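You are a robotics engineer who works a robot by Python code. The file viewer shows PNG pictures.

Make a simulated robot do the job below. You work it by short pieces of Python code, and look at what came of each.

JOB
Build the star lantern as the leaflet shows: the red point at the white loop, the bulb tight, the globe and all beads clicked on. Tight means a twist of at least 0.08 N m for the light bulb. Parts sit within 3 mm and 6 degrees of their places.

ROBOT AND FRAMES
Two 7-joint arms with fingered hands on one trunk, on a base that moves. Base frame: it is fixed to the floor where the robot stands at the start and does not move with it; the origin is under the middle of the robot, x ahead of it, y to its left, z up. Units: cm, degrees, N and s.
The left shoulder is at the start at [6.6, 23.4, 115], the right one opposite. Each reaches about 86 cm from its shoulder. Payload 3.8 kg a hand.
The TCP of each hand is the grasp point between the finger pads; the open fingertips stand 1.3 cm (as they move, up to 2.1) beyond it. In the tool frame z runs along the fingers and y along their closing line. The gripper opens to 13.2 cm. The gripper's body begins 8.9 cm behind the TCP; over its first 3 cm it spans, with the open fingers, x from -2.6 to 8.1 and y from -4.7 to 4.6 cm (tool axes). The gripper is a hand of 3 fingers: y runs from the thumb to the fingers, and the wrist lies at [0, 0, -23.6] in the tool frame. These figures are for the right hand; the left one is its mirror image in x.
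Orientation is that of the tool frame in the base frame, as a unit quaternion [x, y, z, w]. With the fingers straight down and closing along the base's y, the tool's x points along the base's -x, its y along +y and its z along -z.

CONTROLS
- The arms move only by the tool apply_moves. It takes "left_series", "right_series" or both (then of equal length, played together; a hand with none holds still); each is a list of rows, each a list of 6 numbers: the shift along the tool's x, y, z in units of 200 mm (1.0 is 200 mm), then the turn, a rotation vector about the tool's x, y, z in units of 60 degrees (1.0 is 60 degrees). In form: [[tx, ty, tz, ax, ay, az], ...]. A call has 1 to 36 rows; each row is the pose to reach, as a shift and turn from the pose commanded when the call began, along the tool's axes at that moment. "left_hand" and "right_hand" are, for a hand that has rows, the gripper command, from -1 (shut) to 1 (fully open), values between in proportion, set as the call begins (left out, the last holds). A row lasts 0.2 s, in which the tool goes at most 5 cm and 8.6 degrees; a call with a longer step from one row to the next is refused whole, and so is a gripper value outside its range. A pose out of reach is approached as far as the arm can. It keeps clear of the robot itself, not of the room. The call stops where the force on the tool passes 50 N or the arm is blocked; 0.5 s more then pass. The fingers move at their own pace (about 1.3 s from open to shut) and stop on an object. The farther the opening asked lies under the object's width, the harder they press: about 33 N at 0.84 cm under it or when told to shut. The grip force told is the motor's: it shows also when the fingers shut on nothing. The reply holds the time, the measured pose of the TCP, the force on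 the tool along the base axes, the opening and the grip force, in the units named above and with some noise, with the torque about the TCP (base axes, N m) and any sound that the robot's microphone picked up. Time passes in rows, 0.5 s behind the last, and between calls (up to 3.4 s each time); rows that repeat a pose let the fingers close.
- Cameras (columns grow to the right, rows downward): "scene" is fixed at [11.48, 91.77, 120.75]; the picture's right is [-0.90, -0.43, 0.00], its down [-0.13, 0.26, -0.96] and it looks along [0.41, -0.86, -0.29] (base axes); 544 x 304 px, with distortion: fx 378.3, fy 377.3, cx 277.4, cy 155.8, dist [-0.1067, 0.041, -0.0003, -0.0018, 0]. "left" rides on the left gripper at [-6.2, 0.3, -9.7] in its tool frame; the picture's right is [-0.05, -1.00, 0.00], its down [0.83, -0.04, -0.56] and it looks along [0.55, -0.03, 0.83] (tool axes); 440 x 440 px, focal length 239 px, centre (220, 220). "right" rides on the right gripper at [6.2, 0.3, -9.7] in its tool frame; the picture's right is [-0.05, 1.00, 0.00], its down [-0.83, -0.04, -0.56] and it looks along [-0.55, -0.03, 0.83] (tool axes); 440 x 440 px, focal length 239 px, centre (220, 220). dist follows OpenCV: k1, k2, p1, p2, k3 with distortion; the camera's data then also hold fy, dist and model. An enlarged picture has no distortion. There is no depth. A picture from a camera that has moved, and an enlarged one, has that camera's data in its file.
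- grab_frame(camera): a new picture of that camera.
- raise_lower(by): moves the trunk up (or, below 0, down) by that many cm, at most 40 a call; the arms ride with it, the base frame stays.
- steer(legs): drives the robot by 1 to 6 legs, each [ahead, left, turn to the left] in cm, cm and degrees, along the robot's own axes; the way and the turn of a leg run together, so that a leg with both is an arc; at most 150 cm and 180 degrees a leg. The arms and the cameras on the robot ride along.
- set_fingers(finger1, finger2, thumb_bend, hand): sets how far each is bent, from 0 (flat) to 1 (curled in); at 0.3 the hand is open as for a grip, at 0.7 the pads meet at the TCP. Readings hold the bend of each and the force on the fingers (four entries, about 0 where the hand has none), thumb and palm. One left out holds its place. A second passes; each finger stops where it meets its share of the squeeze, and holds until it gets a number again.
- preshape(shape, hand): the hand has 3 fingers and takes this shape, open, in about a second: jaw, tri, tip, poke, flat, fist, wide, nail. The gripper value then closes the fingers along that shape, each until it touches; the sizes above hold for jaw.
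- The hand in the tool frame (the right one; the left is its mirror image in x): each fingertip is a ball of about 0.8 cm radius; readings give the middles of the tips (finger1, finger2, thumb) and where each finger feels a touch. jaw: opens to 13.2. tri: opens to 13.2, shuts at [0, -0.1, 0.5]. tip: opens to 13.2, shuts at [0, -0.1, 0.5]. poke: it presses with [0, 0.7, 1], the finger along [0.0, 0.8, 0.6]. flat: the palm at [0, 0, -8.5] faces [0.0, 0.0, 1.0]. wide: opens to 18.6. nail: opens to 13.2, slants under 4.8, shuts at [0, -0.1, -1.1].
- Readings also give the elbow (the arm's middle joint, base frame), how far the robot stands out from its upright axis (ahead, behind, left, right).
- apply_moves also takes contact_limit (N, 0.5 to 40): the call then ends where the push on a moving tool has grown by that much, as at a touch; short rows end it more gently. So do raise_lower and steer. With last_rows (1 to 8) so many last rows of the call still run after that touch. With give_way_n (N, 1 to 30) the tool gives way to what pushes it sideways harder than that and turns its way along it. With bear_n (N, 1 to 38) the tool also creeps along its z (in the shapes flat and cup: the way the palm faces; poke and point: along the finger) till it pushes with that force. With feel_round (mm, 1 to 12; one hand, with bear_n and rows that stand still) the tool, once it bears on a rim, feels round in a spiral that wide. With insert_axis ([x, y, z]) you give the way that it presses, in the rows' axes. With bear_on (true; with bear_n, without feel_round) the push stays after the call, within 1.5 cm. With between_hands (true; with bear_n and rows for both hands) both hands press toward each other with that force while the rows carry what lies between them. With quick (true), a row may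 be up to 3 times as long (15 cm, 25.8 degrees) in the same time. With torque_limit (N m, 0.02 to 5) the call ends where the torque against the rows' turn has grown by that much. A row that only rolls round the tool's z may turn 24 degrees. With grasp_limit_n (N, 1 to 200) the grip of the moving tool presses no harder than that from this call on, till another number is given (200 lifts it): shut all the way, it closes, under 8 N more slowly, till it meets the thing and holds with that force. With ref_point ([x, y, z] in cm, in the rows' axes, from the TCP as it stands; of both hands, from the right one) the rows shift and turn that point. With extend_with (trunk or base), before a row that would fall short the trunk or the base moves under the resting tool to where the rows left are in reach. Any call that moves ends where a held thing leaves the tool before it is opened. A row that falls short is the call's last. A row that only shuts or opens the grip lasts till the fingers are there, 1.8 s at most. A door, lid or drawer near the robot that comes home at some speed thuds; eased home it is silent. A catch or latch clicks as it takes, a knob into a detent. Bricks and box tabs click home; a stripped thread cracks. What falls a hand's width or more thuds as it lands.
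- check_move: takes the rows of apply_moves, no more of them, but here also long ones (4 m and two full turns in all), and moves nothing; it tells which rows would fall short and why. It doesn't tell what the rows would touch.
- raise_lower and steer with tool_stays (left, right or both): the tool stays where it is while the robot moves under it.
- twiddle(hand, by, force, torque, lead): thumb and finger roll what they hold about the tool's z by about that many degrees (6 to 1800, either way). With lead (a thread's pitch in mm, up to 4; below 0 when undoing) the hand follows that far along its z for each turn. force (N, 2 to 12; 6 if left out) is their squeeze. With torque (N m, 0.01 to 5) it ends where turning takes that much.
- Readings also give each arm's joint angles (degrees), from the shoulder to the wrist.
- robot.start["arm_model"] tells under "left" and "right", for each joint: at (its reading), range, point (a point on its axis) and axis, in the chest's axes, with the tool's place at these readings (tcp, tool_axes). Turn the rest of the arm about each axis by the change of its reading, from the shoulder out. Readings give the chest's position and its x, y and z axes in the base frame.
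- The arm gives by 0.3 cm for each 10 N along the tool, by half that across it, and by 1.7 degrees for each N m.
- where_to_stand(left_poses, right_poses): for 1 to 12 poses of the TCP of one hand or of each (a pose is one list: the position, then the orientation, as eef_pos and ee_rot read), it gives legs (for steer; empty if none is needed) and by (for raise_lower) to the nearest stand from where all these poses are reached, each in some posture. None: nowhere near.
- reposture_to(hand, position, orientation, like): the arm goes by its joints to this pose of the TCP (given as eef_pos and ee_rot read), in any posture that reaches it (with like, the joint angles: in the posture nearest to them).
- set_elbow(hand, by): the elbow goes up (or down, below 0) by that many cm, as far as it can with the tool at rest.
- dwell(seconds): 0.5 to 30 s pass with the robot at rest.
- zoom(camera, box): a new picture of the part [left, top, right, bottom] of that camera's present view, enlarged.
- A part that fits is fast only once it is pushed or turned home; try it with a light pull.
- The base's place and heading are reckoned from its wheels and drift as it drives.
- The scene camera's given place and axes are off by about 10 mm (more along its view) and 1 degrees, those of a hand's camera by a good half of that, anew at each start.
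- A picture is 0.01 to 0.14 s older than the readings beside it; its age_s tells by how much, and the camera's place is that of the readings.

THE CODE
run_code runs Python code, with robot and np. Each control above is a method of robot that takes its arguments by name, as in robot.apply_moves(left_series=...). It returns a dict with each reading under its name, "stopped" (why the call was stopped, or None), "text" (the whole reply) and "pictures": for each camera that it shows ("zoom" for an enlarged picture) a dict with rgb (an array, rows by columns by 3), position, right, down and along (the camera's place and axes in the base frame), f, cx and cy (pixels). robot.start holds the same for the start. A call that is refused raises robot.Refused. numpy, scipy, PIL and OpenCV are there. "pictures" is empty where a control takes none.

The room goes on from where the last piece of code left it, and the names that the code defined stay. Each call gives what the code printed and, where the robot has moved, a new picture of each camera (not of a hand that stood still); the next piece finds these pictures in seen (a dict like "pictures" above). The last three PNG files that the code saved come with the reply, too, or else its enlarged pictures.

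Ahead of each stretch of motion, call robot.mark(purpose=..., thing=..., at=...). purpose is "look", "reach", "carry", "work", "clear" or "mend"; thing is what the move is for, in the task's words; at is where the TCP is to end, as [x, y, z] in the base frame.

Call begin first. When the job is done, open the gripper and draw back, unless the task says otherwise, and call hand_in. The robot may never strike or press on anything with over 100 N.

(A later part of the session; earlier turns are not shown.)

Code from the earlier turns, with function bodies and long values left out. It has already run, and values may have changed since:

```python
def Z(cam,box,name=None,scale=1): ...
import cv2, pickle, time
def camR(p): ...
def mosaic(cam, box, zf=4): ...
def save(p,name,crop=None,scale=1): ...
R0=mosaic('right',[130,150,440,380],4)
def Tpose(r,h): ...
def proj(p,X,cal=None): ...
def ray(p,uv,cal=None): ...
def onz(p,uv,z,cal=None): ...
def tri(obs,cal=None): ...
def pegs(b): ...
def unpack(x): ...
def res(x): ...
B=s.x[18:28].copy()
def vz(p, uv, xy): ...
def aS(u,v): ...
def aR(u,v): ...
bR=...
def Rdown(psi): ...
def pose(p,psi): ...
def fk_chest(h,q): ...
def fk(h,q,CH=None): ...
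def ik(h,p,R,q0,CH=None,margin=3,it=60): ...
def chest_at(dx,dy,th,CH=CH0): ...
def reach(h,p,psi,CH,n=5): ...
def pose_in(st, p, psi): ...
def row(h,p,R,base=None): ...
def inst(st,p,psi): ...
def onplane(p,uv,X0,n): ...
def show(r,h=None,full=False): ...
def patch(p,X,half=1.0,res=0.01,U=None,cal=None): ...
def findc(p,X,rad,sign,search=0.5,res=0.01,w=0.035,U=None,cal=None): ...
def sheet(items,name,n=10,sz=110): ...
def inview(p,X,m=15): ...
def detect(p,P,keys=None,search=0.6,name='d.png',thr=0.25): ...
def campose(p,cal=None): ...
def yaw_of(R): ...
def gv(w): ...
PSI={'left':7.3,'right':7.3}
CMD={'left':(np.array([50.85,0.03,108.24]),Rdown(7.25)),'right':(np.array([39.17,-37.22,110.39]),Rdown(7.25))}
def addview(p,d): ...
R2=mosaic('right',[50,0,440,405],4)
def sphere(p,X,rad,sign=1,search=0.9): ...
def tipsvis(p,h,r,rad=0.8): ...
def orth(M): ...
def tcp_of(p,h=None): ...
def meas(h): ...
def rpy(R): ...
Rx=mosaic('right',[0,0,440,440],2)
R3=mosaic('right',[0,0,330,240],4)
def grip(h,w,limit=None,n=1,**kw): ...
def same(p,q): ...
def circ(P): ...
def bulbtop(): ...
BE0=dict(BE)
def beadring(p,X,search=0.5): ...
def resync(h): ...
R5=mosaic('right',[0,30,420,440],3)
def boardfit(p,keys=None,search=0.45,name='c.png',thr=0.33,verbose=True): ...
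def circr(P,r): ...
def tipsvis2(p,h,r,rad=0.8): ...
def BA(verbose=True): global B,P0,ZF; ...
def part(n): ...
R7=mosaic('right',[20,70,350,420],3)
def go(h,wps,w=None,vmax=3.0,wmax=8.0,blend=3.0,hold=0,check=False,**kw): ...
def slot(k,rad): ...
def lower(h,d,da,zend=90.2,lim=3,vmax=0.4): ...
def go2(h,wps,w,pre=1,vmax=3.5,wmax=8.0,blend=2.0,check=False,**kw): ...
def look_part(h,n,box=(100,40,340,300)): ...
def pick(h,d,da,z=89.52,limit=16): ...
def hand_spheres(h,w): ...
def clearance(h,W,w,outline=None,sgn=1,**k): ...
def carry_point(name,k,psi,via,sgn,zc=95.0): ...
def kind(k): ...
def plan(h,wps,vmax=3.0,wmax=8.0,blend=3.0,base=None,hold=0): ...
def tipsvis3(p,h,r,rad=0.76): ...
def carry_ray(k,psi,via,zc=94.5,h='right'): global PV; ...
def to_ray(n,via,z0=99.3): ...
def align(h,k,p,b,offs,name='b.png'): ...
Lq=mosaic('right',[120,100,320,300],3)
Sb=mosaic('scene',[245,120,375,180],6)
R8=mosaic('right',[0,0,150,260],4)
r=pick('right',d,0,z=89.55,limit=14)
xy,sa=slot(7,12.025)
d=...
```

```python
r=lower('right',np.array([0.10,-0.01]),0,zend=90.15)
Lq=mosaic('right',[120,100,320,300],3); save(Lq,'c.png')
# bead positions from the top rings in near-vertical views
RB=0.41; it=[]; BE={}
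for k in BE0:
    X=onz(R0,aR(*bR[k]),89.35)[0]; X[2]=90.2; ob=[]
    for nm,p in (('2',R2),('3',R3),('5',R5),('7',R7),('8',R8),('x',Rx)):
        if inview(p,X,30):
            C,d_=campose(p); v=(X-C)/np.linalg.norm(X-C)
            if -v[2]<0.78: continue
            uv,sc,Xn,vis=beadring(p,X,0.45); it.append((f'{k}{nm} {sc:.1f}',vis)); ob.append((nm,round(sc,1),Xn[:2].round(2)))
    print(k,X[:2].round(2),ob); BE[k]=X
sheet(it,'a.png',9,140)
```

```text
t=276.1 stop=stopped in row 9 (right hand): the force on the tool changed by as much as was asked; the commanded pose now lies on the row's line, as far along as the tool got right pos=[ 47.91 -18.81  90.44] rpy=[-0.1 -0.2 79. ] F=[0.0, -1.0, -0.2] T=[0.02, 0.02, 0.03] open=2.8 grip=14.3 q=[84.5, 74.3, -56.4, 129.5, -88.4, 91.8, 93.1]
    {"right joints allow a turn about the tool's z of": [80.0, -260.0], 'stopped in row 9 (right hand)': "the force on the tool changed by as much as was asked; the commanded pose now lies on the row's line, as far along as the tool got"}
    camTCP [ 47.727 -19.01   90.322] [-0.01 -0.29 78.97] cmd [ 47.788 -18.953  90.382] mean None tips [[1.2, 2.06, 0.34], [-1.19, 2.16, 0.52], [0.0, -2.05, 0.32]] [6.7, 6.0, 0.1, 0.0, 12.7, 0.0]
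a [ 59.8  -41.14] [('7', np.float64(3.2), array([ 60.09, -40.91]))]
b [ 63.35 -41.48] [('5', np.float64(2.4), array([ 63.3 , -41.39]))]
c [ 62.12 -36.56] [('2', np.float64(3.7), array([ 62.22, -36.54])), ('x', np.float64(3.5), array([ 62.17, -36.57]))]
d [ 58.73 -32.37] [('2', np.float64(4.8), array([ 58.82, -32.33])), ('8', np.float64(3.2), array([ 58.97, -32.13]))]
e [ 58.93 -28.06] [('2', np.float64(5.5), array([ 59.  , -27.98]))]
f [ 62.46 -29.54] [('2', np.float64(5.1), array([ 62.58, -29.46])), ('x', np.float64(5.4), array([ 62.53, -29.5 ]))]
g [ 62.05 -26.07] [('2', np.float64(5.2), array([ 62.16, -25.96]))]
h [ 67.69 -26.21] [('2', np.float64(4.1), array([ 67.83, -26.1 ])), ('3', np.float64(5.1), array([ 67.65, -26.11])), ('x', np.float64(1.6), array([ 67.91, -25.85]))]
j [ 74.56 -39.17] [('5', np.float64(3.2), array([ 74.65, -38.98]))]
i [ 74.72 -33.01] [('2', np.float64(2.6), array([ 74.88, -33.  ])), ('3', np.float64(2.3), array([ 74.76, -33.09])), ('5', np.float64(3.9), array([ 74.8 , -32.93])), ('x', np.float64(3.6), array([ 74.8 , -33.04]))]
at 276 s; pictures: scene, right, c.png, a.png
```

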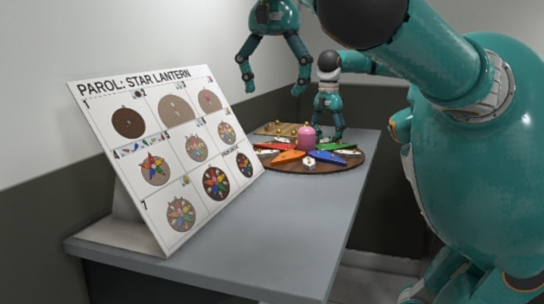

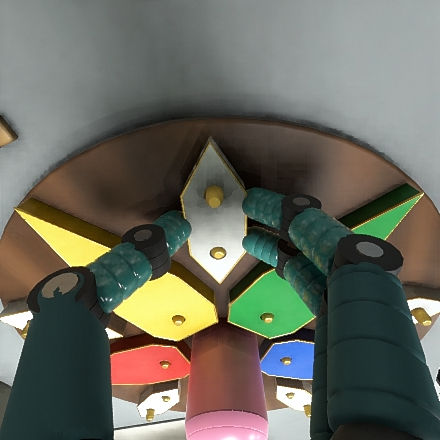

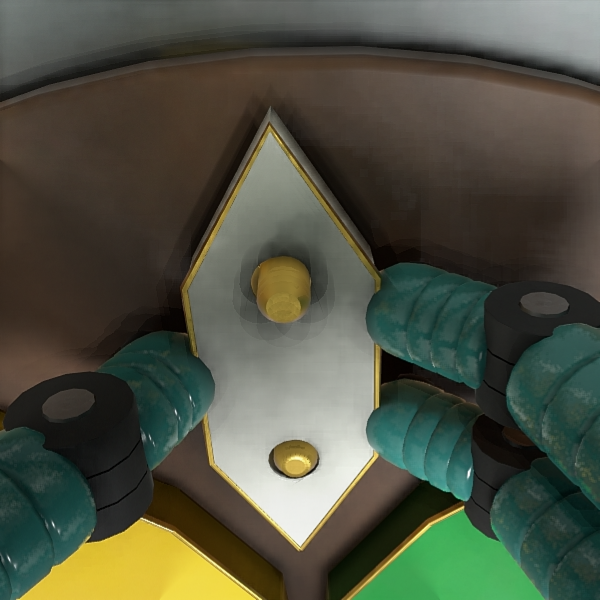

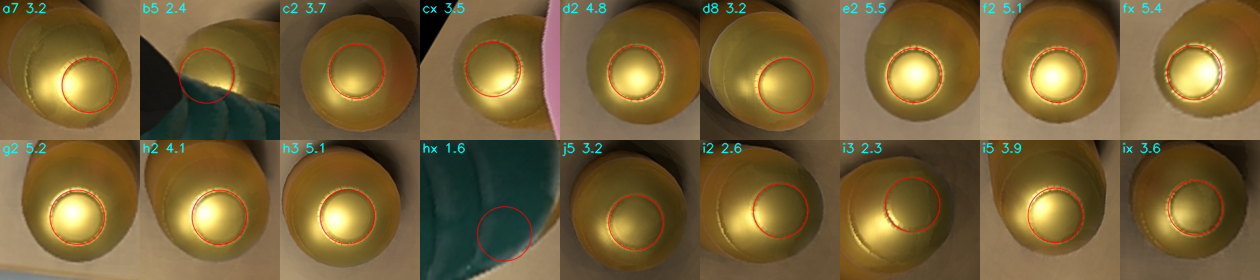

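```python
BE={k:np.array(v) for k,v in dict(a=(59.95,-41.05),b=(63.45,-41.42),c=(62.2,-36.55),d=(58.85,-32.28),e=(59.0,-27.98),f=(62.57,-29.47),g=(62.16,-25.96),h=(67.75,-26.1),i=(74.8,-33.0),j=(74.65,-39.05)).items()}
def low_spheres(w):
    y=w/2+0.83; S=[]
    for x,sg,o,up in ((1.2,1,1.55,1.3),(-1.2,1,1.55,1.3),(0,-1,1.2,1.8)):
        for t in (0,.33,.66,1): S.append((x,sg*(y+o*t),0.5-up*t,0.82+0.2*t))
        S.append((x,sg*(y+0.5),0.95,0.45))
    return np.array(S)
def bead_clear(k,psi,left,w=2.4):
    R=Rdown(psi); P=np.r_[BE[k],90.05]-R@np.array([0,0.28,0]); S=low_spheres(w); X=P+S[:,:3]@R.T; m=9
    for xy,rad,top in [(BE[o],0.9,90.1) for o in left if o!=k]+[(np.array([72.88,-28.02]),1.27,90.2)]:
        dr=np.linalg.norm(X[:,:2]-xy,axis=1)-rad; dz=X[:,2]-top
        m=min(m,(np.where(dz>0,np.hypot(np.maximum(dr,0),dz),dr)-S[:,3]).min())
    S=hand_spheres('right',w); X=P+S[:,:3]@R.T
    return m,(79.1-0.119*(X[:,1]+27)-X[:,0]-S[:,3]).min()
left=list(BE)
for k in 'dcegfhabij':
    print(k,' '.join(f'{ps}:{min(bead_clear(k,ps,left)):.1f}' for ps in range(-20,230,15))); left.remove(k)
```

```text
d -20:-0.4 -5:-0.1 10:-0.3 25:-0.4 40:-0.1 55:0.6 70:1.2 85:1.4 100:0.6 115:0.1 130:-0.0 145:0.3 160:0.0 175:-0.2 190:-0.1 205:0.3 220:0.6
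c -20:0.3 -5:0.6 10:0.3 25:0.4 40:0.9 55:1.6 70:2.3 85:1.7 100:1.0 115:0.3 130:-0.0 145:0.1 160:0.2 175:-0.0 190:0.2 205:0.1 220:-0.0
e -20:-0.6 -5:-0.0 10:0.6 25:0.8 40:0.1 55:-0.4 70:-0.6 85:-0.3 100:-0.2 115:-0.7 130:-0.7 145:-0.2 160:0.5 175:0.8 190:0.3 205:-0.4 220:-0.6
g -20:-0.1 -5:-0.7 10:-0.8 25:-0.5 40:0.2 55:0.9 70:1.0 85:0.7 100:0.8 115:0.5 130:-0.0 145:-0.6 160:-0.8 175:-0.6 190:-0.5 205:-0.7 220:-0.8
f -20:1.2 -5:1.9 10:2.7 25:3.3 40:3.8 55:4.0 70:3.2 85:2.4 100:1.6 115:1.2 130:1.2 145:1.6 160:2.3 175:3.1 190:3.9 205:3.9 220:3.3
h -20:2.6 -5:3.1 10:2.5 25:1.8 40:1.0 55:0.5 70:0.3 85:0.5 100:1.1 115:1.8 130:2.6 145:3.1 160:2.5 175:2.0 190:1.3 205:0.6 220:0.0
a -20:0.7 -5:1.2 10:1.8 25:1.3 40:0.7 55:-0.0 70:-0.7 85:-0.8 100:-0.6 115:0.1 130:0.8 145:1.4 160:1.7 175:1.1 190:0.6 205:0.1 220:-0.5
b -20:7.1 -5:7.9 10:8.6 25:9.0 40:8.4 55:7.6 70:6.9 85:6.3 100:6.1 115:6.3 130:6.7 145:7.4 160:8.2 175:8.9 190:8.7 205:8.1 220:7.3
i -20:0.3 -5:-0.1 10:-0.1 25:0.1 40:-0.2 55:-0.1 70:-0.9 85:-1.3 100:-1.4 115:-1.2 130:-0.8 145:-2.1 160:-3.0 175:-3.5 190:-3.5 205:-3.1 220:-2.3
j -20:1.5 -5:2.6 10:3.7 25:3.0 40:1.8 55:0.8 70:-0.0 85:-0.5 100:-0.6 115:-0.3 130:0.1 145:-1.2 160:-2.1 175:-2.6 190:-2.6 205:-2.2 220:-1.4
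at 276 s; pictures: none, as the robot has not moved
```

```python
OFF=np.array([0,0.28,0])
def bead_hover(k,psi,via=[],z0=94.5,w=2.4,pre=1):
    R=Rdown(psi); g=np.r_[BE[k],0]-R@OFF; P=CMD['right'][0]
    W=[([P[0],P[1],z0],PSI['right'])]+via+[([g[0],g[1],94.2],psi),([g[0],g[1],92.6],psi)]
    cl=clearance('right',W,w,vmax=4,blend=2.5)
    if not go2('right',W,w,pre=pre,vmax=4,blend=2.5,check=True) or min(cl)<0.9: return None
    robot.mark(purpose='reach',thing='a bead',at=[float(g[0]),float(g[1]),90.1])
    r=go2('right',W,w,pre=pre,vmax=4,blend=2.5)
    return bead_look(k)
def bead_look(k,z=90.2):
    p=mosaic('right',[150,110,290,250],4); save(p,'a.png'); P,R=tcp_of(p)
    uv,sc,Xn,vis=beadring(p,np.r_[BE[k],z],0.45); sheet([(f'{sc:.1f}',vis)],'b.png',1,260)
    t=R.T@(Xn-P); print('bead',Xn,'in tool',t); return (R@np.r_[(t-OFF)[:2],0])[:2]
d=bead_hover('d',79,w=3.7)
Sb=mosaic('scene',[245,105,375,180],6); save(Sb,'c.png',scale=1.6)
```

```text
globe [ 7.6  7.6  7.7  7.9  8.5  9.6 11.1 13.1 15.2 17.  18.4 19.3 19.7] min 7.65 wall 14.4 leaflet 29.62
13 every row is in reach
right fingertips at the last pose, as now bent (base frame): [[56.9, -33.0, 92.2], [57.4, -30.6, 92.1], [61.3, -32.6, 92.2]]
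t=279.7 stop=None right pos=[ 59.24 -32.15  92.47] rpy=[-0.1 -0.2 79. ] F=[-0.5, -0.1, 0.6] T=[0.0, -0.01, 0.02] open=3.71 grip=0.1 q=[79.9, 84.7, -52.4, 103.7, -85.5, 91.7, 57.6]
    {"right joints allow a turn about the tool's z of": [110.0, -230.0]}
    camTCP [ 59.204 -32.394  92.45 ] [-0.07 -0.36 78.82] cmd [ 59.125 -32.333  92.6  ] tips [[1.2, 2.57, 0.51], [-1.21, 2.61, 0.43], [-0.02, -2.69, 0.33]]
bead [ 58.94 -32.38  90.2 ] in tool [0.052 0.264 2.249]
at 280 s; pictures: scene, right, a.png, b.png, c.png
```

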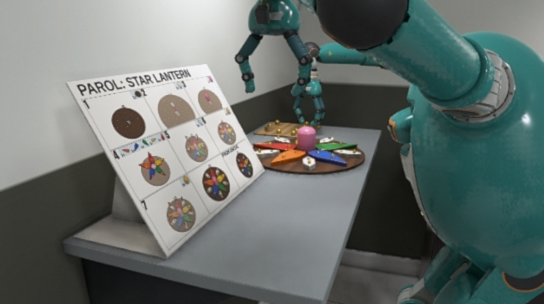

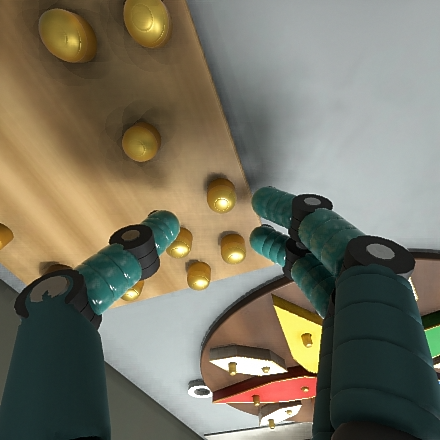

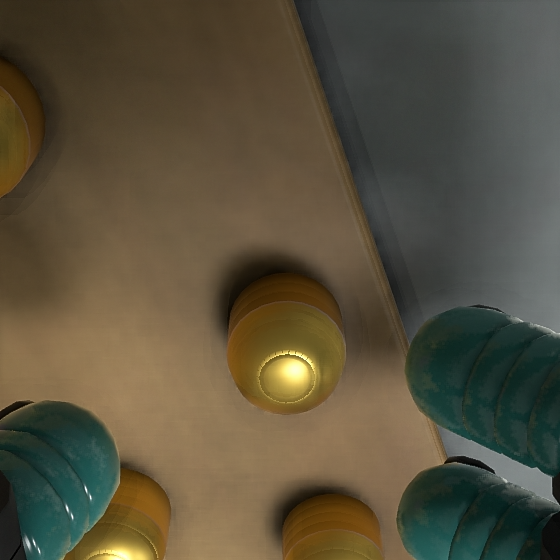

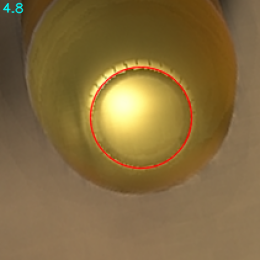

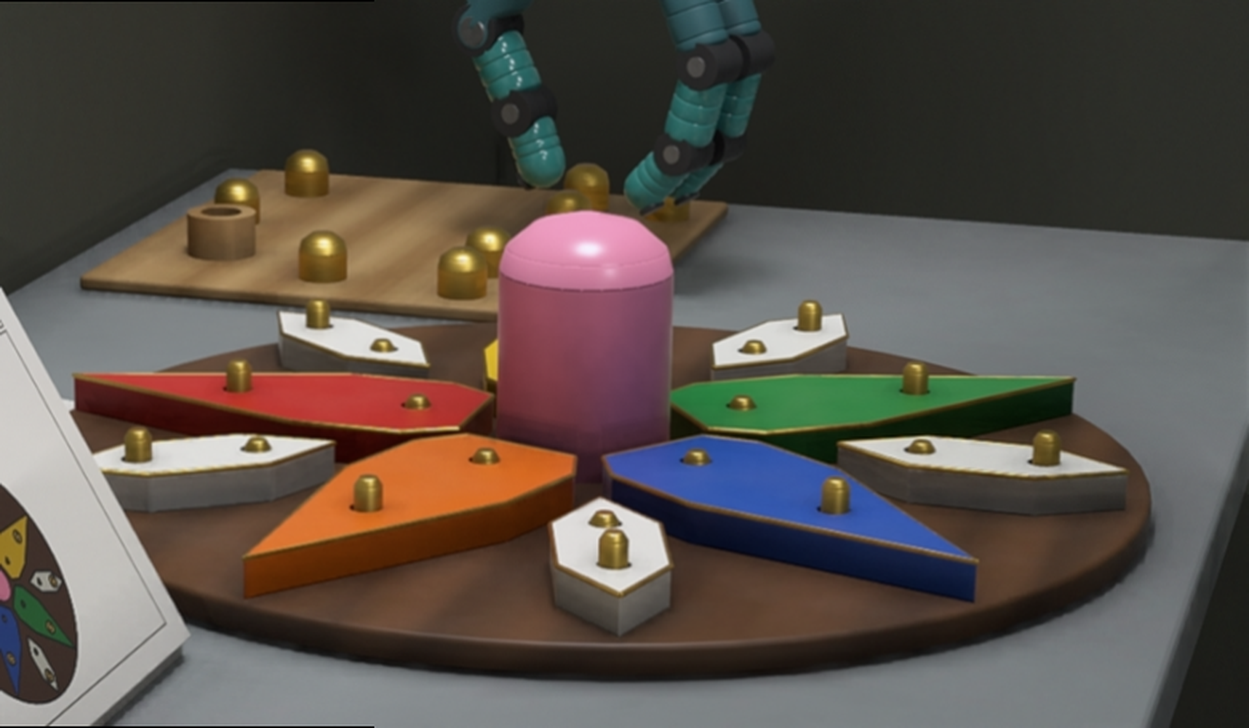

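```python
def bead_pick(d,z=90.15,limit=14,w=2.3):
    P=CMD['right'][0]; xy=P[:2]+d; ps=PSI['right']
    r=go('right',[([xy[0],xy[1],P[2]-0.6],ps),([xy[0],xy[1],z],ps)],w=w,vmax=0.5,blend=0.3,contact_limit=3)
    if r['stopped'] and CMD['right'][0][2]>z+0.25: print('STOPPED HIGH'); return None
    r=grip('right',0,limit=limit,n=2); print(r.get('right_touch')); return r
r=bead_pick(d)
p=mosaic('right',[165,160,275,270],5); save(p,'a.png')
```

```text
t=281.2 stop=None right pos=[ 59.23 -32.27  90.07] rpy=[-0.1 -0.2 79. ] F=[0.2, 0.4, 0.3] T=[-0.03, 0.0, 0.0] open=2.22 grip=0.0 q=[77.5, 84.0, -53.3, 103.8, -87.4, 88.9, 57.5]
    {"right joints allow a turn about the tool's z of": [110.0, -230.0]}
    camTCP [ 59.135 -32.385  90.072] [-0.01 -0.39 78.91] cmd [ 59.131 -32.387  90.15 ] mean None tips [[1.16, 1.96, 0.56], [-1.26, 2.0, 0.47], [0.02, -2.01, 0.41]] [0.4, 0.1, 0.0, 0.1, 0.3, 0.1]
t=282.1 stop=None right pos=[ 59.23 -32.27  90.12] rpy=[-0.1 -0.2 79. ] F=[-0.3, 0.3, 0.2] T=[0.02, 0.02, 0.03] open=0.63 grip=13.9 q=[77.5, 84.0, -53.3, 103.9, -87.4, 88.9, 57.5]
    {"right joints allow a turn about the tool's z of": [110.0, -230.0]}
    camTCP [ 59.137 -32.386  90.124] [-0.07 -0.4  78.9 ] tips [[1.19, 1.28, 0.63], [-1.25, 1.29, 0.58], [-0.03, -1.35, 0.5]] [1.7, 1.8, 0.0, 0.0, 3.7, 0.0]
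[[0.7, 0.9, 0.66], [-0.7, 0.73, 0.61], [0.08, -0.63, 0.6]]
at 282 s; pictures: scene, right, a.png
```

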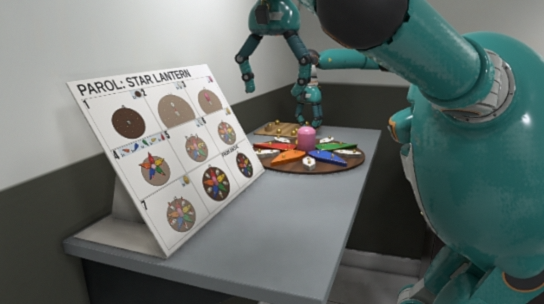

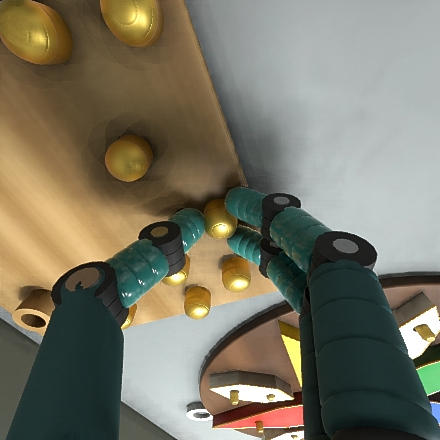

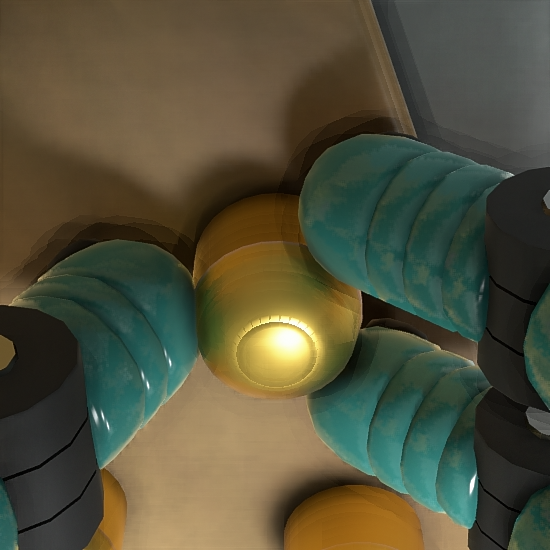

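```python
B[:3]=[50.06,-7.14,6.75]
def bead_carry(k,psi,via=[],zc=95.5):
    R=Rdown(psi); pg=pegs(B)[f'{k}o']; g=pg-R@OFF; P=CMD['right'][0]
    W=[([P[0],P[1],zc],PSI['right'])]+via+[([g[0],g[1],94.6],psi)]
    c=go('right',W,vmax=4,blend=3,check=True); cl=clearance('right',W,0.8,vmax=4,blend=3)
    if 'every row' not in c['text'] or min(cl)<0.9: return None
    robot.mark(purpose='carry',thing='a bead',at=[float(g[0]),float(g[1]),91.7])
    r=go('right',W,vmax=4,blend=3)
    return bead_align(k)
def bead_align(k):
    global PV
    p=PV=mosaic('right',[165,140,275,265],5); save(p,'a.png'); P,R=tcp_of(p); pg=pegs(B)[f'{k}o']
    X=P+R@np.array([0,0.28,-0.1]); uv,sc,Xb,vis=beadring(p,X,0.35)
    uv2,sc2,Xp,vis2=findc(p,pg,0.235,1,0.45)
    sheet([(f'{sc:.1f}',vis),(f'{sc2:.2f}',vis2)],'b.png',2,260)
    print('bead ring',Xb,'in tool',R.T@(Xb-P),'peg',Xp,'model',pg,'shift',(Xp-Xb)[:2]); return (Xp-Xb)[:2]
p0=p; P,R=tcp_of(p0); uv,sc,Xb,vis=beadring(p0,np.r_[BE['d'],90.2],0.45); print('ring in tool at grasp',R.T@(Xb-P))
e=onz(p0,[(196,256),(207,226),(230,205),(260,195),(290,195)],88.62); print('bottom',R.T@(np.r_[circr(e,0.89),88.62]-P))
d=bead_carry(0,79)
Sb=mosaic('scene',[245,115,335,165],6); save(Sb,'c.png',scale=2)
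```

```text
ring in tool at grasp [-0.161  0.151 -0.075]
bottom [-0.041  0.148  1.504]
14 every row is in reach
right fingertips at the last pose, as now bent (base frame): [[59.8, -6.7, 94.1], [60.3, -4.4, 94.1], [62.6, -6.0, 94.2]]
globe [19.9 19.9 19.9 19.7 18.8 17.2 14.9 11.9  8.9  6.2  4.5  3.7  3.5  3.3  3.4] min 3.34 wall 9.7 leaflet 15.65
t=285.4 stop=None right pos=[61.41 -5.76 94.7 ] rpy=[-0.1 -0.2 79. ] F=[0.4, 0.0, -0.7] T=[0.01, 0.01, -0.03] open=0.83 grip=13.8 q=[100.5, 45.5, -60.1, 87.4, -92.1, 100.3, 81.5]
    {"right joints allow a turn about the tool's z of": [90.0, -250.0]}
    camTCP [61.292 -5.947 94.612] [-0.11 -0.29 78.88] cmd [61.279 -5.898 94.6  ] mean None tips [[1.14, 1.21, 0.53], [-1.21, 1.15, 0.55], [-0.03, -1.12, 0.49]] [7.2, 7.4, 0.0, 0.0, 12.1, 0.0]
bead ring [61.177 -5.583 94.711] in tool [-0.335  0.183 -0.098] peg [61.004 -6.035 91.095] model [61.004 -5.845 91.095] shift [-0.173 -0.452]
at 285 s; pictures: scene, right, a.png, b.png, c.png
```

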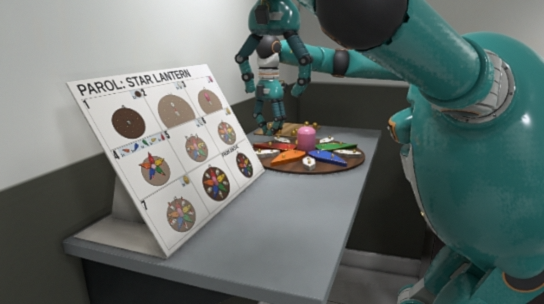

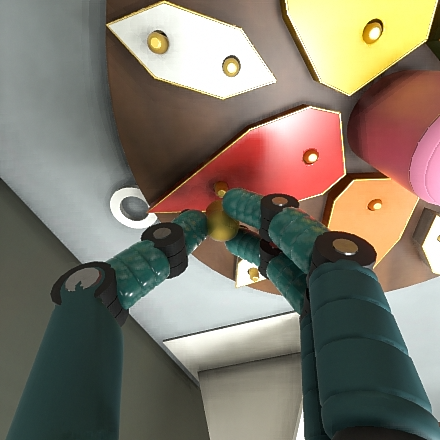

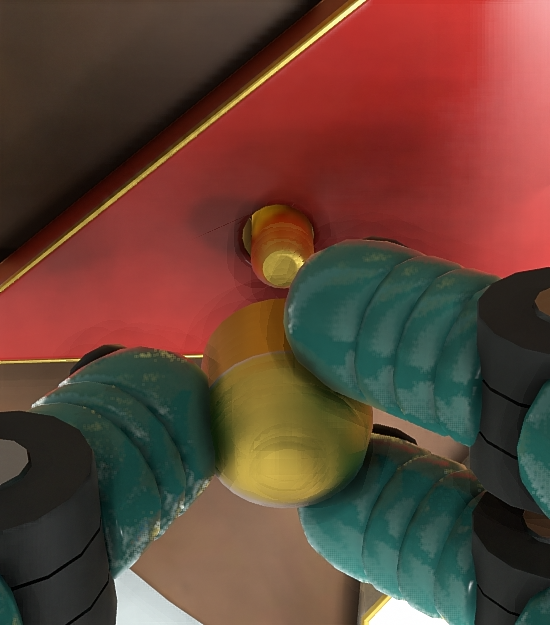

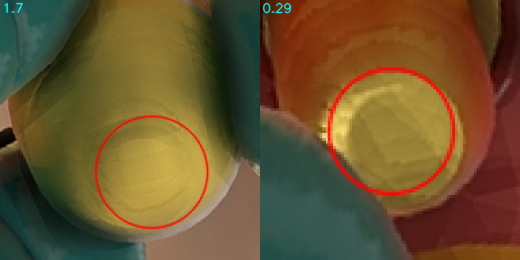

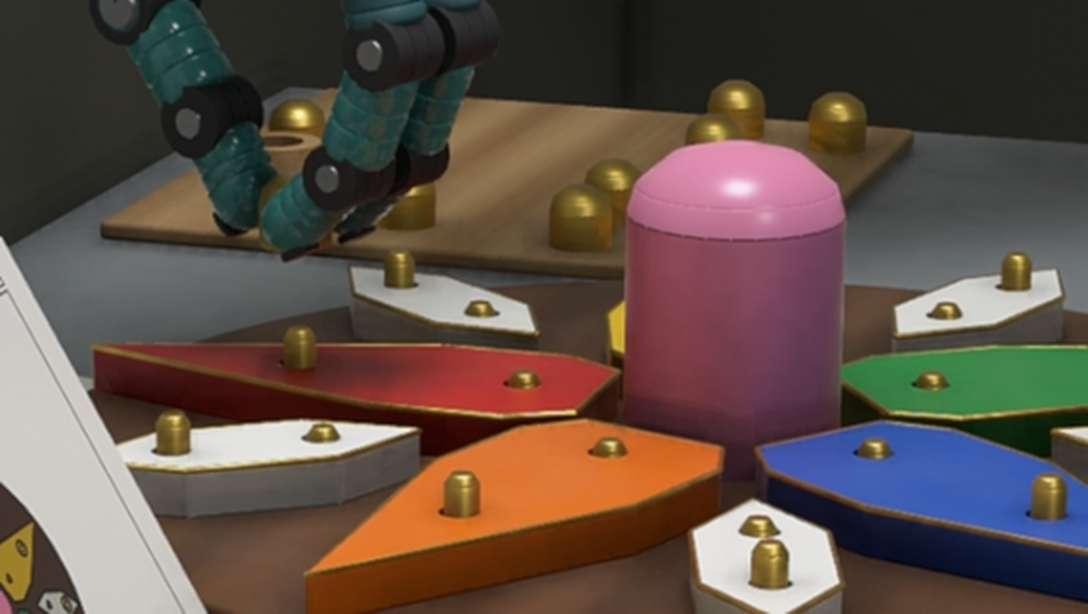

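```python
pf=mosaic('right',[110,0,420,300],3); b,_=boardfit(pf,thr=0.3); P,R=tcp_of(pf)
pg=pegs(b)['0o']; print('peg in tool',R.T@(pg-P))
p=PV
def ring_tool(p,uv,z,r):
    P,R=tcp_of(p); C,d=ray(p,uv); C=R.T@(C-P); d=d@R; X=C+d*((z-C[2])/d[:,2])[:,None]; return circr(X,r),circ(X)
for z in (1.3,1.4,1.5): print(z,ring_tool(p,[(203,362),(210,338),(225,318),(250,303),(280,298)],z,0.89),ring_tool(p,[(213,395),(228,372),(252,358),(280,352),(372,412)],z-0.95,0.89))
print('at grasp',ring_tool(p0,[(196,256),(207,226),(230,205),(260,195),(290,195)],1.5,0.89),ring_tool(p0,[(198,290),(215,262),(240,246),(270,241),(295,243),(361,305)],0.55,0.89))
```

```text
board [-0.03  -0.174  0.032 -0.036] n 5 ['0i', '1o', '2i', '8i', '9i'] rms 0.007
peg in tool [0.144 0.306 3.552]
1.3 (array([0.016, 0.241]), (array([0.052, 0.21 ]), np.float64(0.848164574788566))) (array([-0.092,  0.282]), (array([-0.051,  0.29 ]), np.float64(0.8597095880408269)))
1.4 (array([-0.039,  0.234]), (array([-0.009,  0.209]), np.float64(0.8557374222144216))) (array([-0.149,  0.283]), (array([-0.119,  0.288]), np.float64(0.86809693746376)))
1.5 (array([-0.094,  0.226]), (array([-0.071,  0.207]), np.float64(0.8633102696402736))) (array([-0.205,  0.284]), (array([-0.186,  0.287]), np.float64(0.8764842868866931)))
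at grasp (array([-0.042,  0.147]), (array([-0.022,  0.134]), np.float64(0.8690031747946211))) (array([-0.073,  0.161]), (array([-0.062,  0.162]), np.float64(0.8807311512210617)))
at 285 s; pictures: c.png
```

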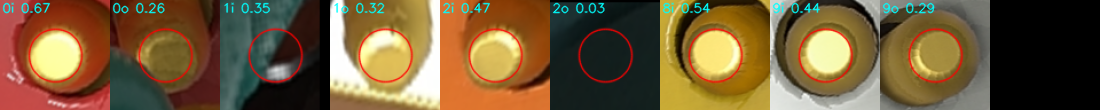

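```python
d=(R@np.array([0.17,0.06,0]))[:2]
r=lower('right',d,0,zend=91.3,lim=3,vmax=0.35)
p=mosaic('right',[165,160,275,270],5); save(p,'a.png')
Sb=mosaic('scene',[245,125,305,160],6); save(Sb,'c.png',scale=2)
```

```text
t=288.1 stop=stopped in row 10 (right hand): the force on the tool changed by as much as was asked; the commanded pose now lies on the row's line, as far along as the tool got right pos=[61.18 -5.89 91.67] rpy=[-0.1 -0.2 79. ] F=[0.1, -0.2, 0.4] T=[0.0, -0.07, -0.01] open=0.72 grip=13.9 q=[97.7, 45.3, -61.3, 88.4, -94.2, 97.6, 81.6]
    {"right joints allow a turn about the tool's z of": [90.0, -250.0], 'heard': 'snap', 'stopped in row 10 (right hand)': "the force on the tool changed by as much as was asked; the commanded pose now lies on the row's line, as far along as the tool got"}
    camTCP [61.334 -5.993 91.667] [-0.06 -0.24 78.87] cmd [61.187 -6.053 91.668] mean None tips [[1.23, 1.1, 0.51], [-1.21, 1.15, 0.55], [0.03, -1.25, 0.42]] [8.2, 8.2, 0.1, 0.0, 13.9, 0.2]
at 288 s; pictures: scene, right, a.png, c.png
```

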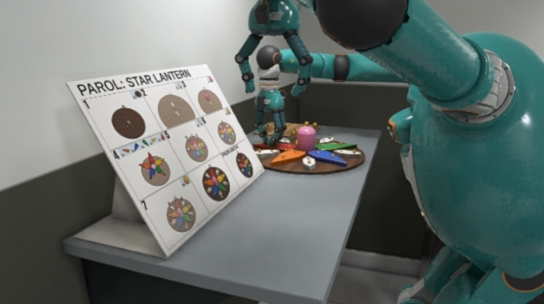

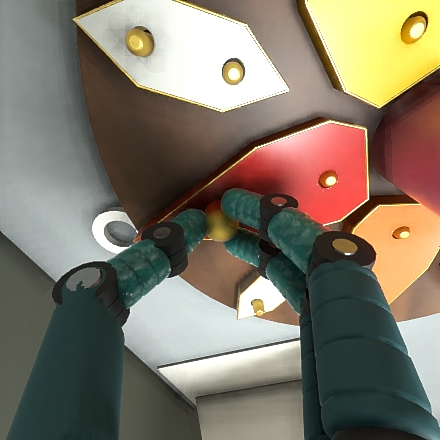

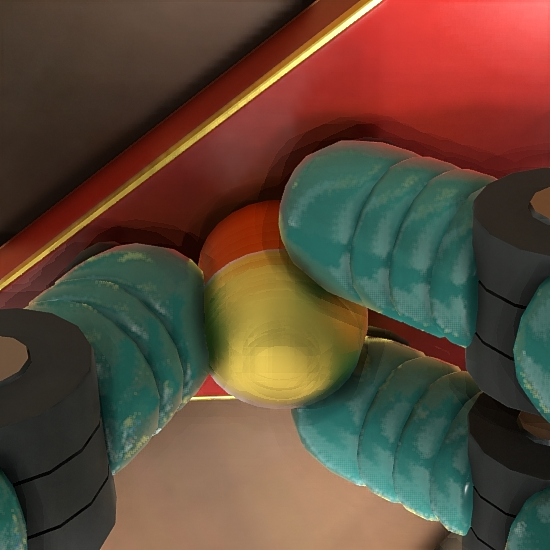

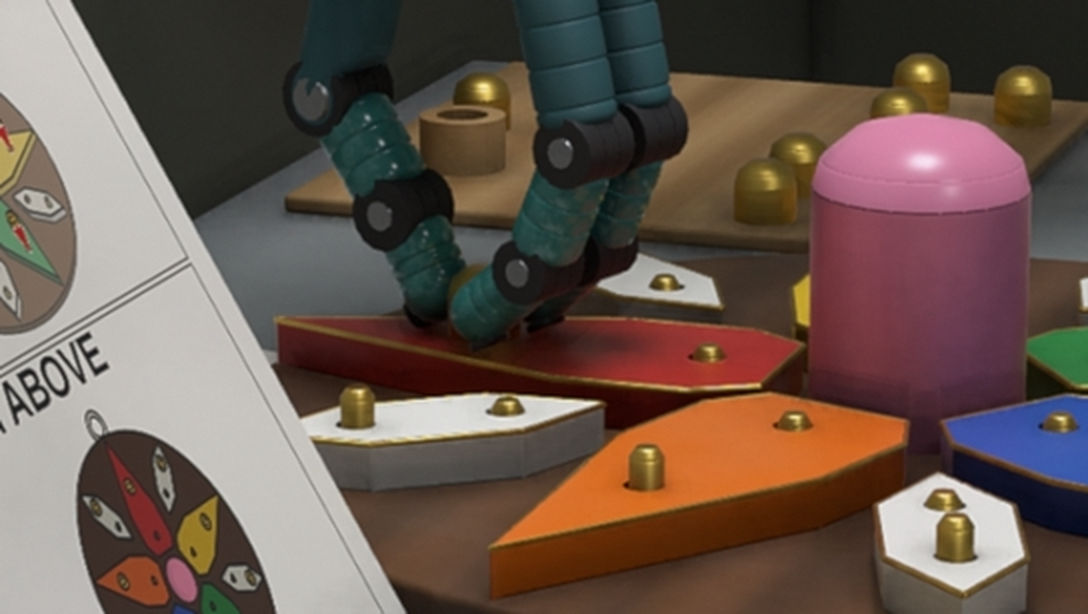

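```python
def pull(dz=0.16):
    P=CMD['right'][0]; r=go('right',[(P+[0,0,dz],PSI['right'])],vmax=0.5,hold=3); return r
r=pull(0.16)
p1=mosaic('right',[165,160,275,270],5); save(p1,'a.png')
```

```text
t=289.0 stop=None right pos=[61.27 -5.81 91.79] rpy=[-0.1 -0.2 79. ] F=[-0.7, 0.6, -3.6] T=[0.01, -0.07, -0.01] open=0.73 grip=13.5 q=[97.8, 45.3, -61.3, 88.4, -94.2, 97.7, 81.6]
    {"right joints allow a turn about the tool's z of": [90.0, -250.0]}
    camTCP [61.104 -5.984 91.725] [-0.   -0.41 78.83] cmd [61.187 -6.053 91.828] mean [-0.25, 0.27, -3.71] tips [[1.16, 1.23, 0.49], [-1.21, 1.15, 0.55], [0.03, -1.25, 0.42]] [8.2, 8.2, 0.0, 0.0, 11.8, 0.1]
at 289 s; pictures: scene, a.png
```

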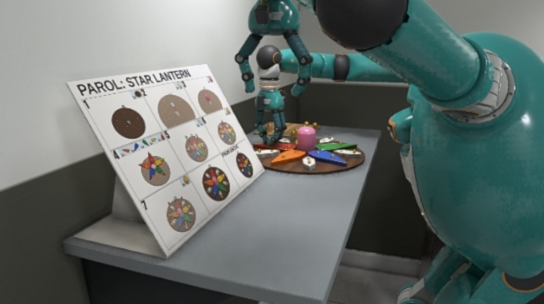

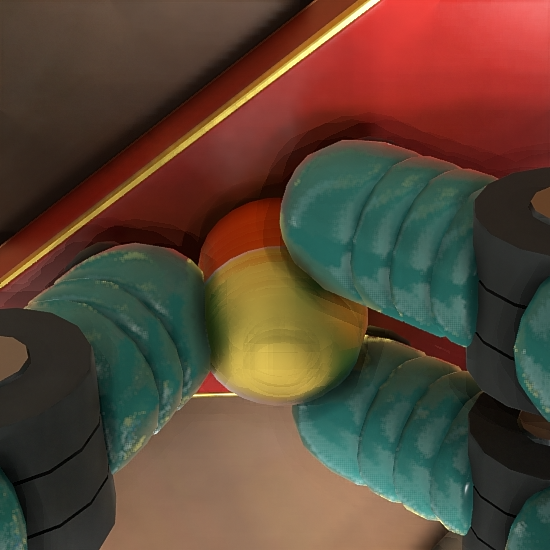

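```python
OFF=np.array([-0.02,0.25,0])
def bead_align(k):
    global PV
    pf=mosaic('right',[0,0,440,400],3); b,_=boardfit(pf,thr=0.3); P,R=tcp_of(pf)
    p=PV=mosaic('right',[165,140,275,265],5); pg=pegs(b)[f'{k}o']; t=R.T@(pg-P)
    im=p['rgb'].copy(); a=np.linspace(0,2*np.pi,90)
    def draw(c,rad,col,sel=slice(None)):
        X=c+rad*(np.cos(a)[:,None]*R[:,0]+np.sin(a)[:,None]*R[:,1])
        for u,v in proj(p,X)[sel][::2]: cv2.circle(im,(int(u),int(v)),1,col,-1)
    draw(P+R@np.array([-0.02,0.23,1.4]),0.88,(0,255,255)); draw(P+R@np.array([-0.08,0.26,0.4]),0.88,(255,255,255)); draw(pg,0.19,(255,0,255))
    save(im,'a.png',scale=1.3)
    d=(R@np.r_[t[0]+0.02,t[1]-0.23,0])[:2]; print('peg in tool',t,'shift',d); return d
def fetch(kb,psi,ks,psi2=None,via1=[],via2=[],z0=95.5,zc=95.5,w=2.3):
    d=bead_hover(kb,psi,via1,z0=z0,w=w)
    if d is None or np.linalg.norm(d)>0.35: print('check hover',d); return None
    r=bead_pick(d,w=None)
    if not r or not 0.4<r['right_opening']<1.3: print('check grip'); return None
    return bead_carry(ks,psi if psi2 is None else psi2,via2,zc)
d=fetch('c',70,2,via2=[([58.5,-12,97.5],70),([55.5,0,96.5],70)])
```

```text
globe [ 2.3  2.4  2.9  3.2  3.5  4.   5.2  7.2 10.  13.  16.  18.7 20.9 22.6 23.8 24.2] min 2.3 wall 9.5 leaflet 15.55
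16 every row is in reach
right fingertips at the last pose, as now bent (base frame): [[61.0, -37.2, 92.0], [61.8, -35.0, 92.0], [63.7, -36.9, 92.1]]
t=294.3 stop=None right pos=[ 62.54 -36.69  92.5 ] rpy=[ 0.2 -0.1 70.2] F=[-0.1, 0.3, 0.0] T=[-0.04, 0.02, 0.03] open=2.28 grip=0.0 q=[79.5, 84.1, -52.2, 92.6, -86.3, 92.5, 55.5]
    {"right joints allow a turn about the tool's z of": [110.0, -220.0]}
    camTCP [ 62.61  -36.703  92.277] [ 0.28 -0.35 70.16] cmd [ 62.428 -36.654  92.6  ] tips [[1.22, 2.0, 0.52], [-1.16, 1.97, 0.51], [0.0, -1.99, 0.46]]
bead [ 62.35 -36.47  90.2 ] in tool [-0.118  0.313  2.079]
t=295.8 stop=None right pos=[ 62.48 -36.55  90.1 ] rpy=[ 0.2 -0.3 70.2] F=[-0.2, -0.7, 0.6] T=[-0.01, 0.01, 0.0] open=2.28 grip=0.0 q=[77.3, 83.3, -52.9, 93.0, -87.6, 89.7, 55.9]
    {"right joints allow a turn about the tool's z of": [110.0, -220.0]}
    camTCP [ 62.479 -36.439  90.102] [ 0.29 -0.31 70.13] cmd [ 62.402 -36.54   90.15 ] mean None tips [[1.22, 2.0, 0.52], [-1.16, 1.97, 0.51], [0.0, -1.99, 0.46]] [0.0, 0.1, 0.0, 0.0, 0.2, 0.0]
t=297.1 stop=None right pos=[ 62.56 -36.31  90.12] rpy=[ 0.2 -0.1 70.2] F=[-0.1, -0.1, -1.0] T=[0.03, -0.02, 0.0] open=0.84 grip=9.5 q=[77.4, 83.2, -52.9, 92.9, -87.7, 89.8, 55.9]
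    {"right joints allow a turn about the tool's z of": [110.0, -220.0]}
    camTCP [ 62.587 -36.578  90.097] [ 0.26 -0.26 70.16] tips [[1.26, 1.28, 0.52], [-1.2, 1.2, 0.52], [-0.05, -1.17, 0.38]] [6.4, 4.3, 0.0, 0.0, 9.5, 0.1]
[[0.82, 0.78, 0.56], [-0.74, 0.83, 0.49], [0.02, -0.6, 0.35]]
18 every row is in reach
right fingertips at the last pose, as now bent (base frame): [[50.9, 2.9, 94.2], [51.7, 5.2, 94.2], [53.6, 3.3, 94.3]]
globe [24.2 24.2 24.2 23.9 23.  21.2 18.6 15.4 12.1  9.   6.1  3.7  2.   1.1  1.9  3.5  4.8  5.7  6.3] min 1.14 wall 12.5 leaflet 7.61
t=301.0 stop=None right pos=[52.45  3.69 94.71] rpy=[ 0.2 -0.1 70.2] F=[0.2, 0.6, 0.5] T=[-0.02, 0.0, 0.01] open=0.83 grip=9.5 q=[105.6, 34.8, -64.6, 94.6, -89.4, 98.2, 109.4]
    {"right joints allow a turn about the tool's z of": [60.0, -280.0]}
    camTCP [52.339  3.649 94.741] [ 0.31 -0.2  70.24] cmd [52.438  3.564 94.6  ] mean None tips [[1.26, 1.28, 0.52], [-1.2, 1.2, 0.52], [-0.05, -1.17, 0.38]] [5.5, 4.1, 0.0, 0.1, 8.6, 0.0]
board [-0.041 -0.057  0.167  0.137] n 5 ['0i', '1i', '2i', '3i', '3o'] rms 0.024
peg in tool [0.11  0.161 3.51 ] shift [ 0.021 -0.146]
at 301 s; pictures: scene, right, b.png, c.png, a.png
```

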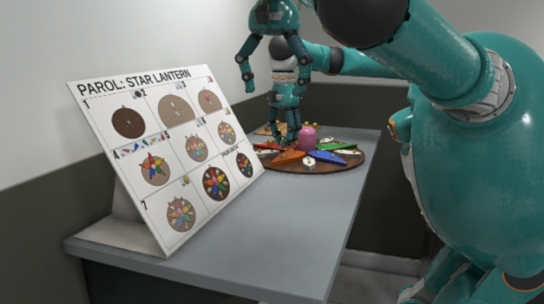

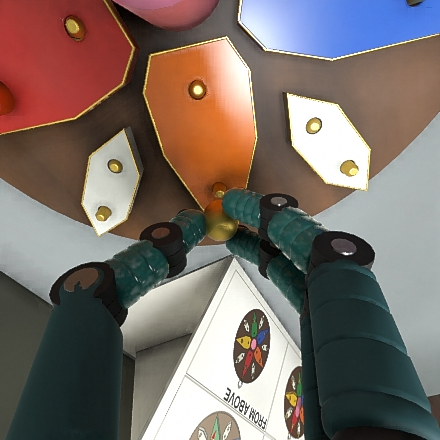

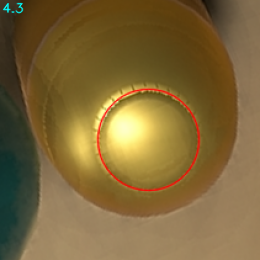

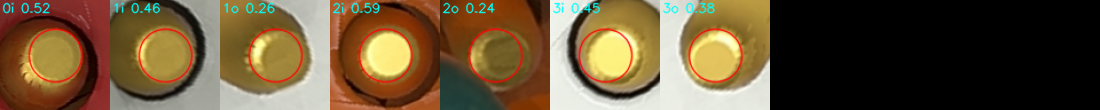

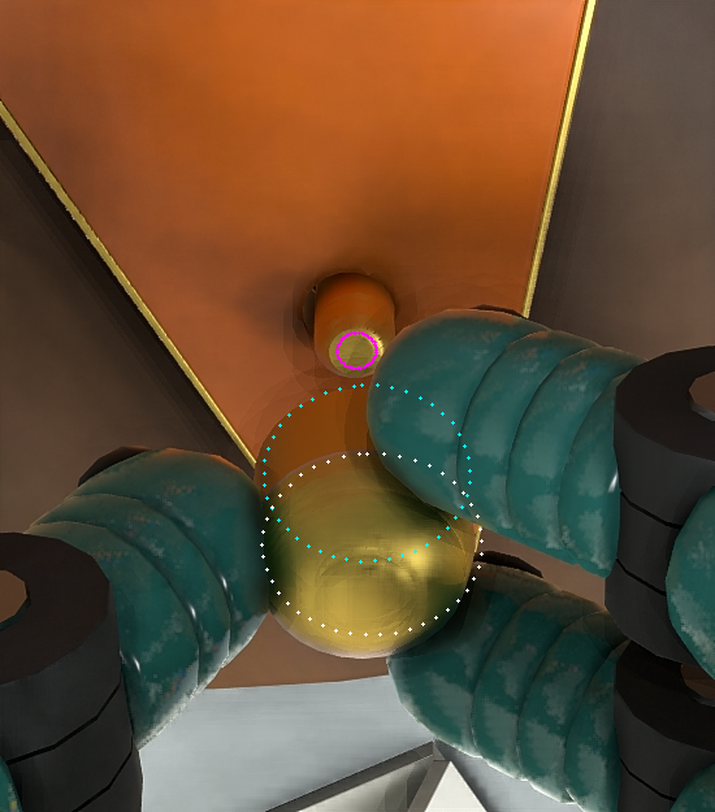

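```python
def seat(d):
    r=lower('right',d,0,zend=91.25,lim=4,vmax=0.35); heard=r.get('heard')
    if not heard:
        if (np.array(r['right_eef_pos'])[2])>92.1: print('NOT IN: stopped high'); return False
        P=CMD['right'][0]; robot.mark(purpose='work',thing='a bead',at=[float(P[0]),float(P[1]),91.5])
        r=go('right',[([P[0],P[1],91.1],PSI['right'])],vmax=0.12,contact_limit=9); heard=r.get('heard')
    if not heard: print('no snap'); return False
    P=CMD['right'][0]; robot.mark(purpose='work',thing='a bead',at=[float(P[0]),float(P[1]),91.8])
    F=r['right_contact_force'][2]; r=pull(0.14+max(F,0)*0.04*(F>1.5))
    ok=r['right_mean force'][2]<-1.2 and not r.get('heard'); print('HOLDS' if ok else 'CHECK',r['right_mean force']); return ok
R=CMD['right'][1]
ok=seat((R@np.array([0.13,-0.02,0]))[:2])
p1=mosaic('right',[165,160,275,270],5); save(p1,'a.png')
left=[k for k in BE if k not in 'dc']
for k in 'egfhab':
    print(k,' '.join(f'{ps}:{min(bead_clear(k,ps,left,2.3)):.1f}' for ps in range(-5,200,15)))
```

```text
t=303.8 stop=stopped in row 10 (right hand): the force on the tool changed by as much as was asked; the commanded pose now lies on the row's line, as far along as the tool got right pos=[52.43  3.65 91.65] rpy=[ 0.2 -0.1 70.2] F=[-0.2, -1.5, 0.7] T=[-0.03, 0.07, -0.01] open=0.9 grip=14.0 q=[102.9, 34.5, -66.4, 95.3, -92.1, 95.7, 109.4]
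    {"right joints allow a turn about the tool's z of": [60.0, -280.0], 'heard': 'snap', 'stopped in row 10 (right hand)': "the force on the tool changed by as much as was asked; the commanded pose now lies on the row's line, as far along as the tool got"}
    camTCP [52.364  3.453 91.585] [ 0.24 -0.33 70.17] cmd [52.412  3.435 91.614] mean None tips [[1.23, 1.08, 0.5], [-1.19, 1.17, 0.39], [-0.05, -1.17, 0.38]] [7.8, 5.8, 0.0, 0.0, 12.4, 0.0]
t=304.6 stop=None right pos=[52.4   3.63 91.82] rpy=[ 0.2 -0.1 70.2] F=[-0.8, 0.3, -1.2] T=[-0.01, -0.02, 0.01] open=0.72 grip=10.0 q=[103.0, 34.5, -66.3, 95.3, -92.0, 95.8, 109.4]
    {"right joints allow a turn about the tool's z of": [60.0, -280.0]}
    camTCP [52.372  3.408 91.76 ] [ 0.22 -0.38 70.15] cmd [52.412  3.435 91.754] mean [0.1, -0.04, -1.25] tips [[1.23, 1.08, 0.5], [-1.2, 1.19, 0.48], [-0.09, -1.3, 0.44]] [6.0, 4.7, 0.0, 0.0, 8.3, 0.0]
HOLDS [0.1, -0.04, -1.25]
e -5:-0.0 10:0.6 25:0.8 40:0.2 55:-0.4 70:-0.6 85:-0.2 100:-0.1 115:-0.6 130:-0.6 145:-0.1 160:0.5 175:0.8 190:0.3
g -5:-0.7 10:-0.8 25:-0.5 40:0.2 55:0.6 70:-0.0 85:-0.6 100:-0.6 115:-0.5 130:-0.5 145:-0.6 160:-0.8 175:-0.6 190:-0.5
f -5:-0.6 10:-0.5 25:-0.6 40:-0.7 55:-0.6 70:-0.2 85:-0.6 100:-0.6 115:-0.1 130:0.5 145:0.6 160:-0.1 175:-0.7 190:-0.8
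h -5:3.1 10:2.5 25:1.8 40:1.0 55:0.5 70:0.3 85:0.5 100:0.5 115:0.5 130:0.9 145:0.9 160:1.2 175:1.9 190:1.3
a -5:1.2 10:1.7 25:1.3 40:0.7 55:-0.0 70:-0.6 85:-0.8 100:-0.6 115:0.1 130:0.8 145:1.4 160:1.7 175:1.1 190:0.6
b -5:1.1 10:0.6 25:0.1 40:-0.5 55:-0.8 70:-0.6 85:-0.4 100:-0.6 115:-0.8 130:-0.4 145:0.2 160:0.7 175:1.2 190:1.7
at 305 s; pictures: scene, right, a.png
```

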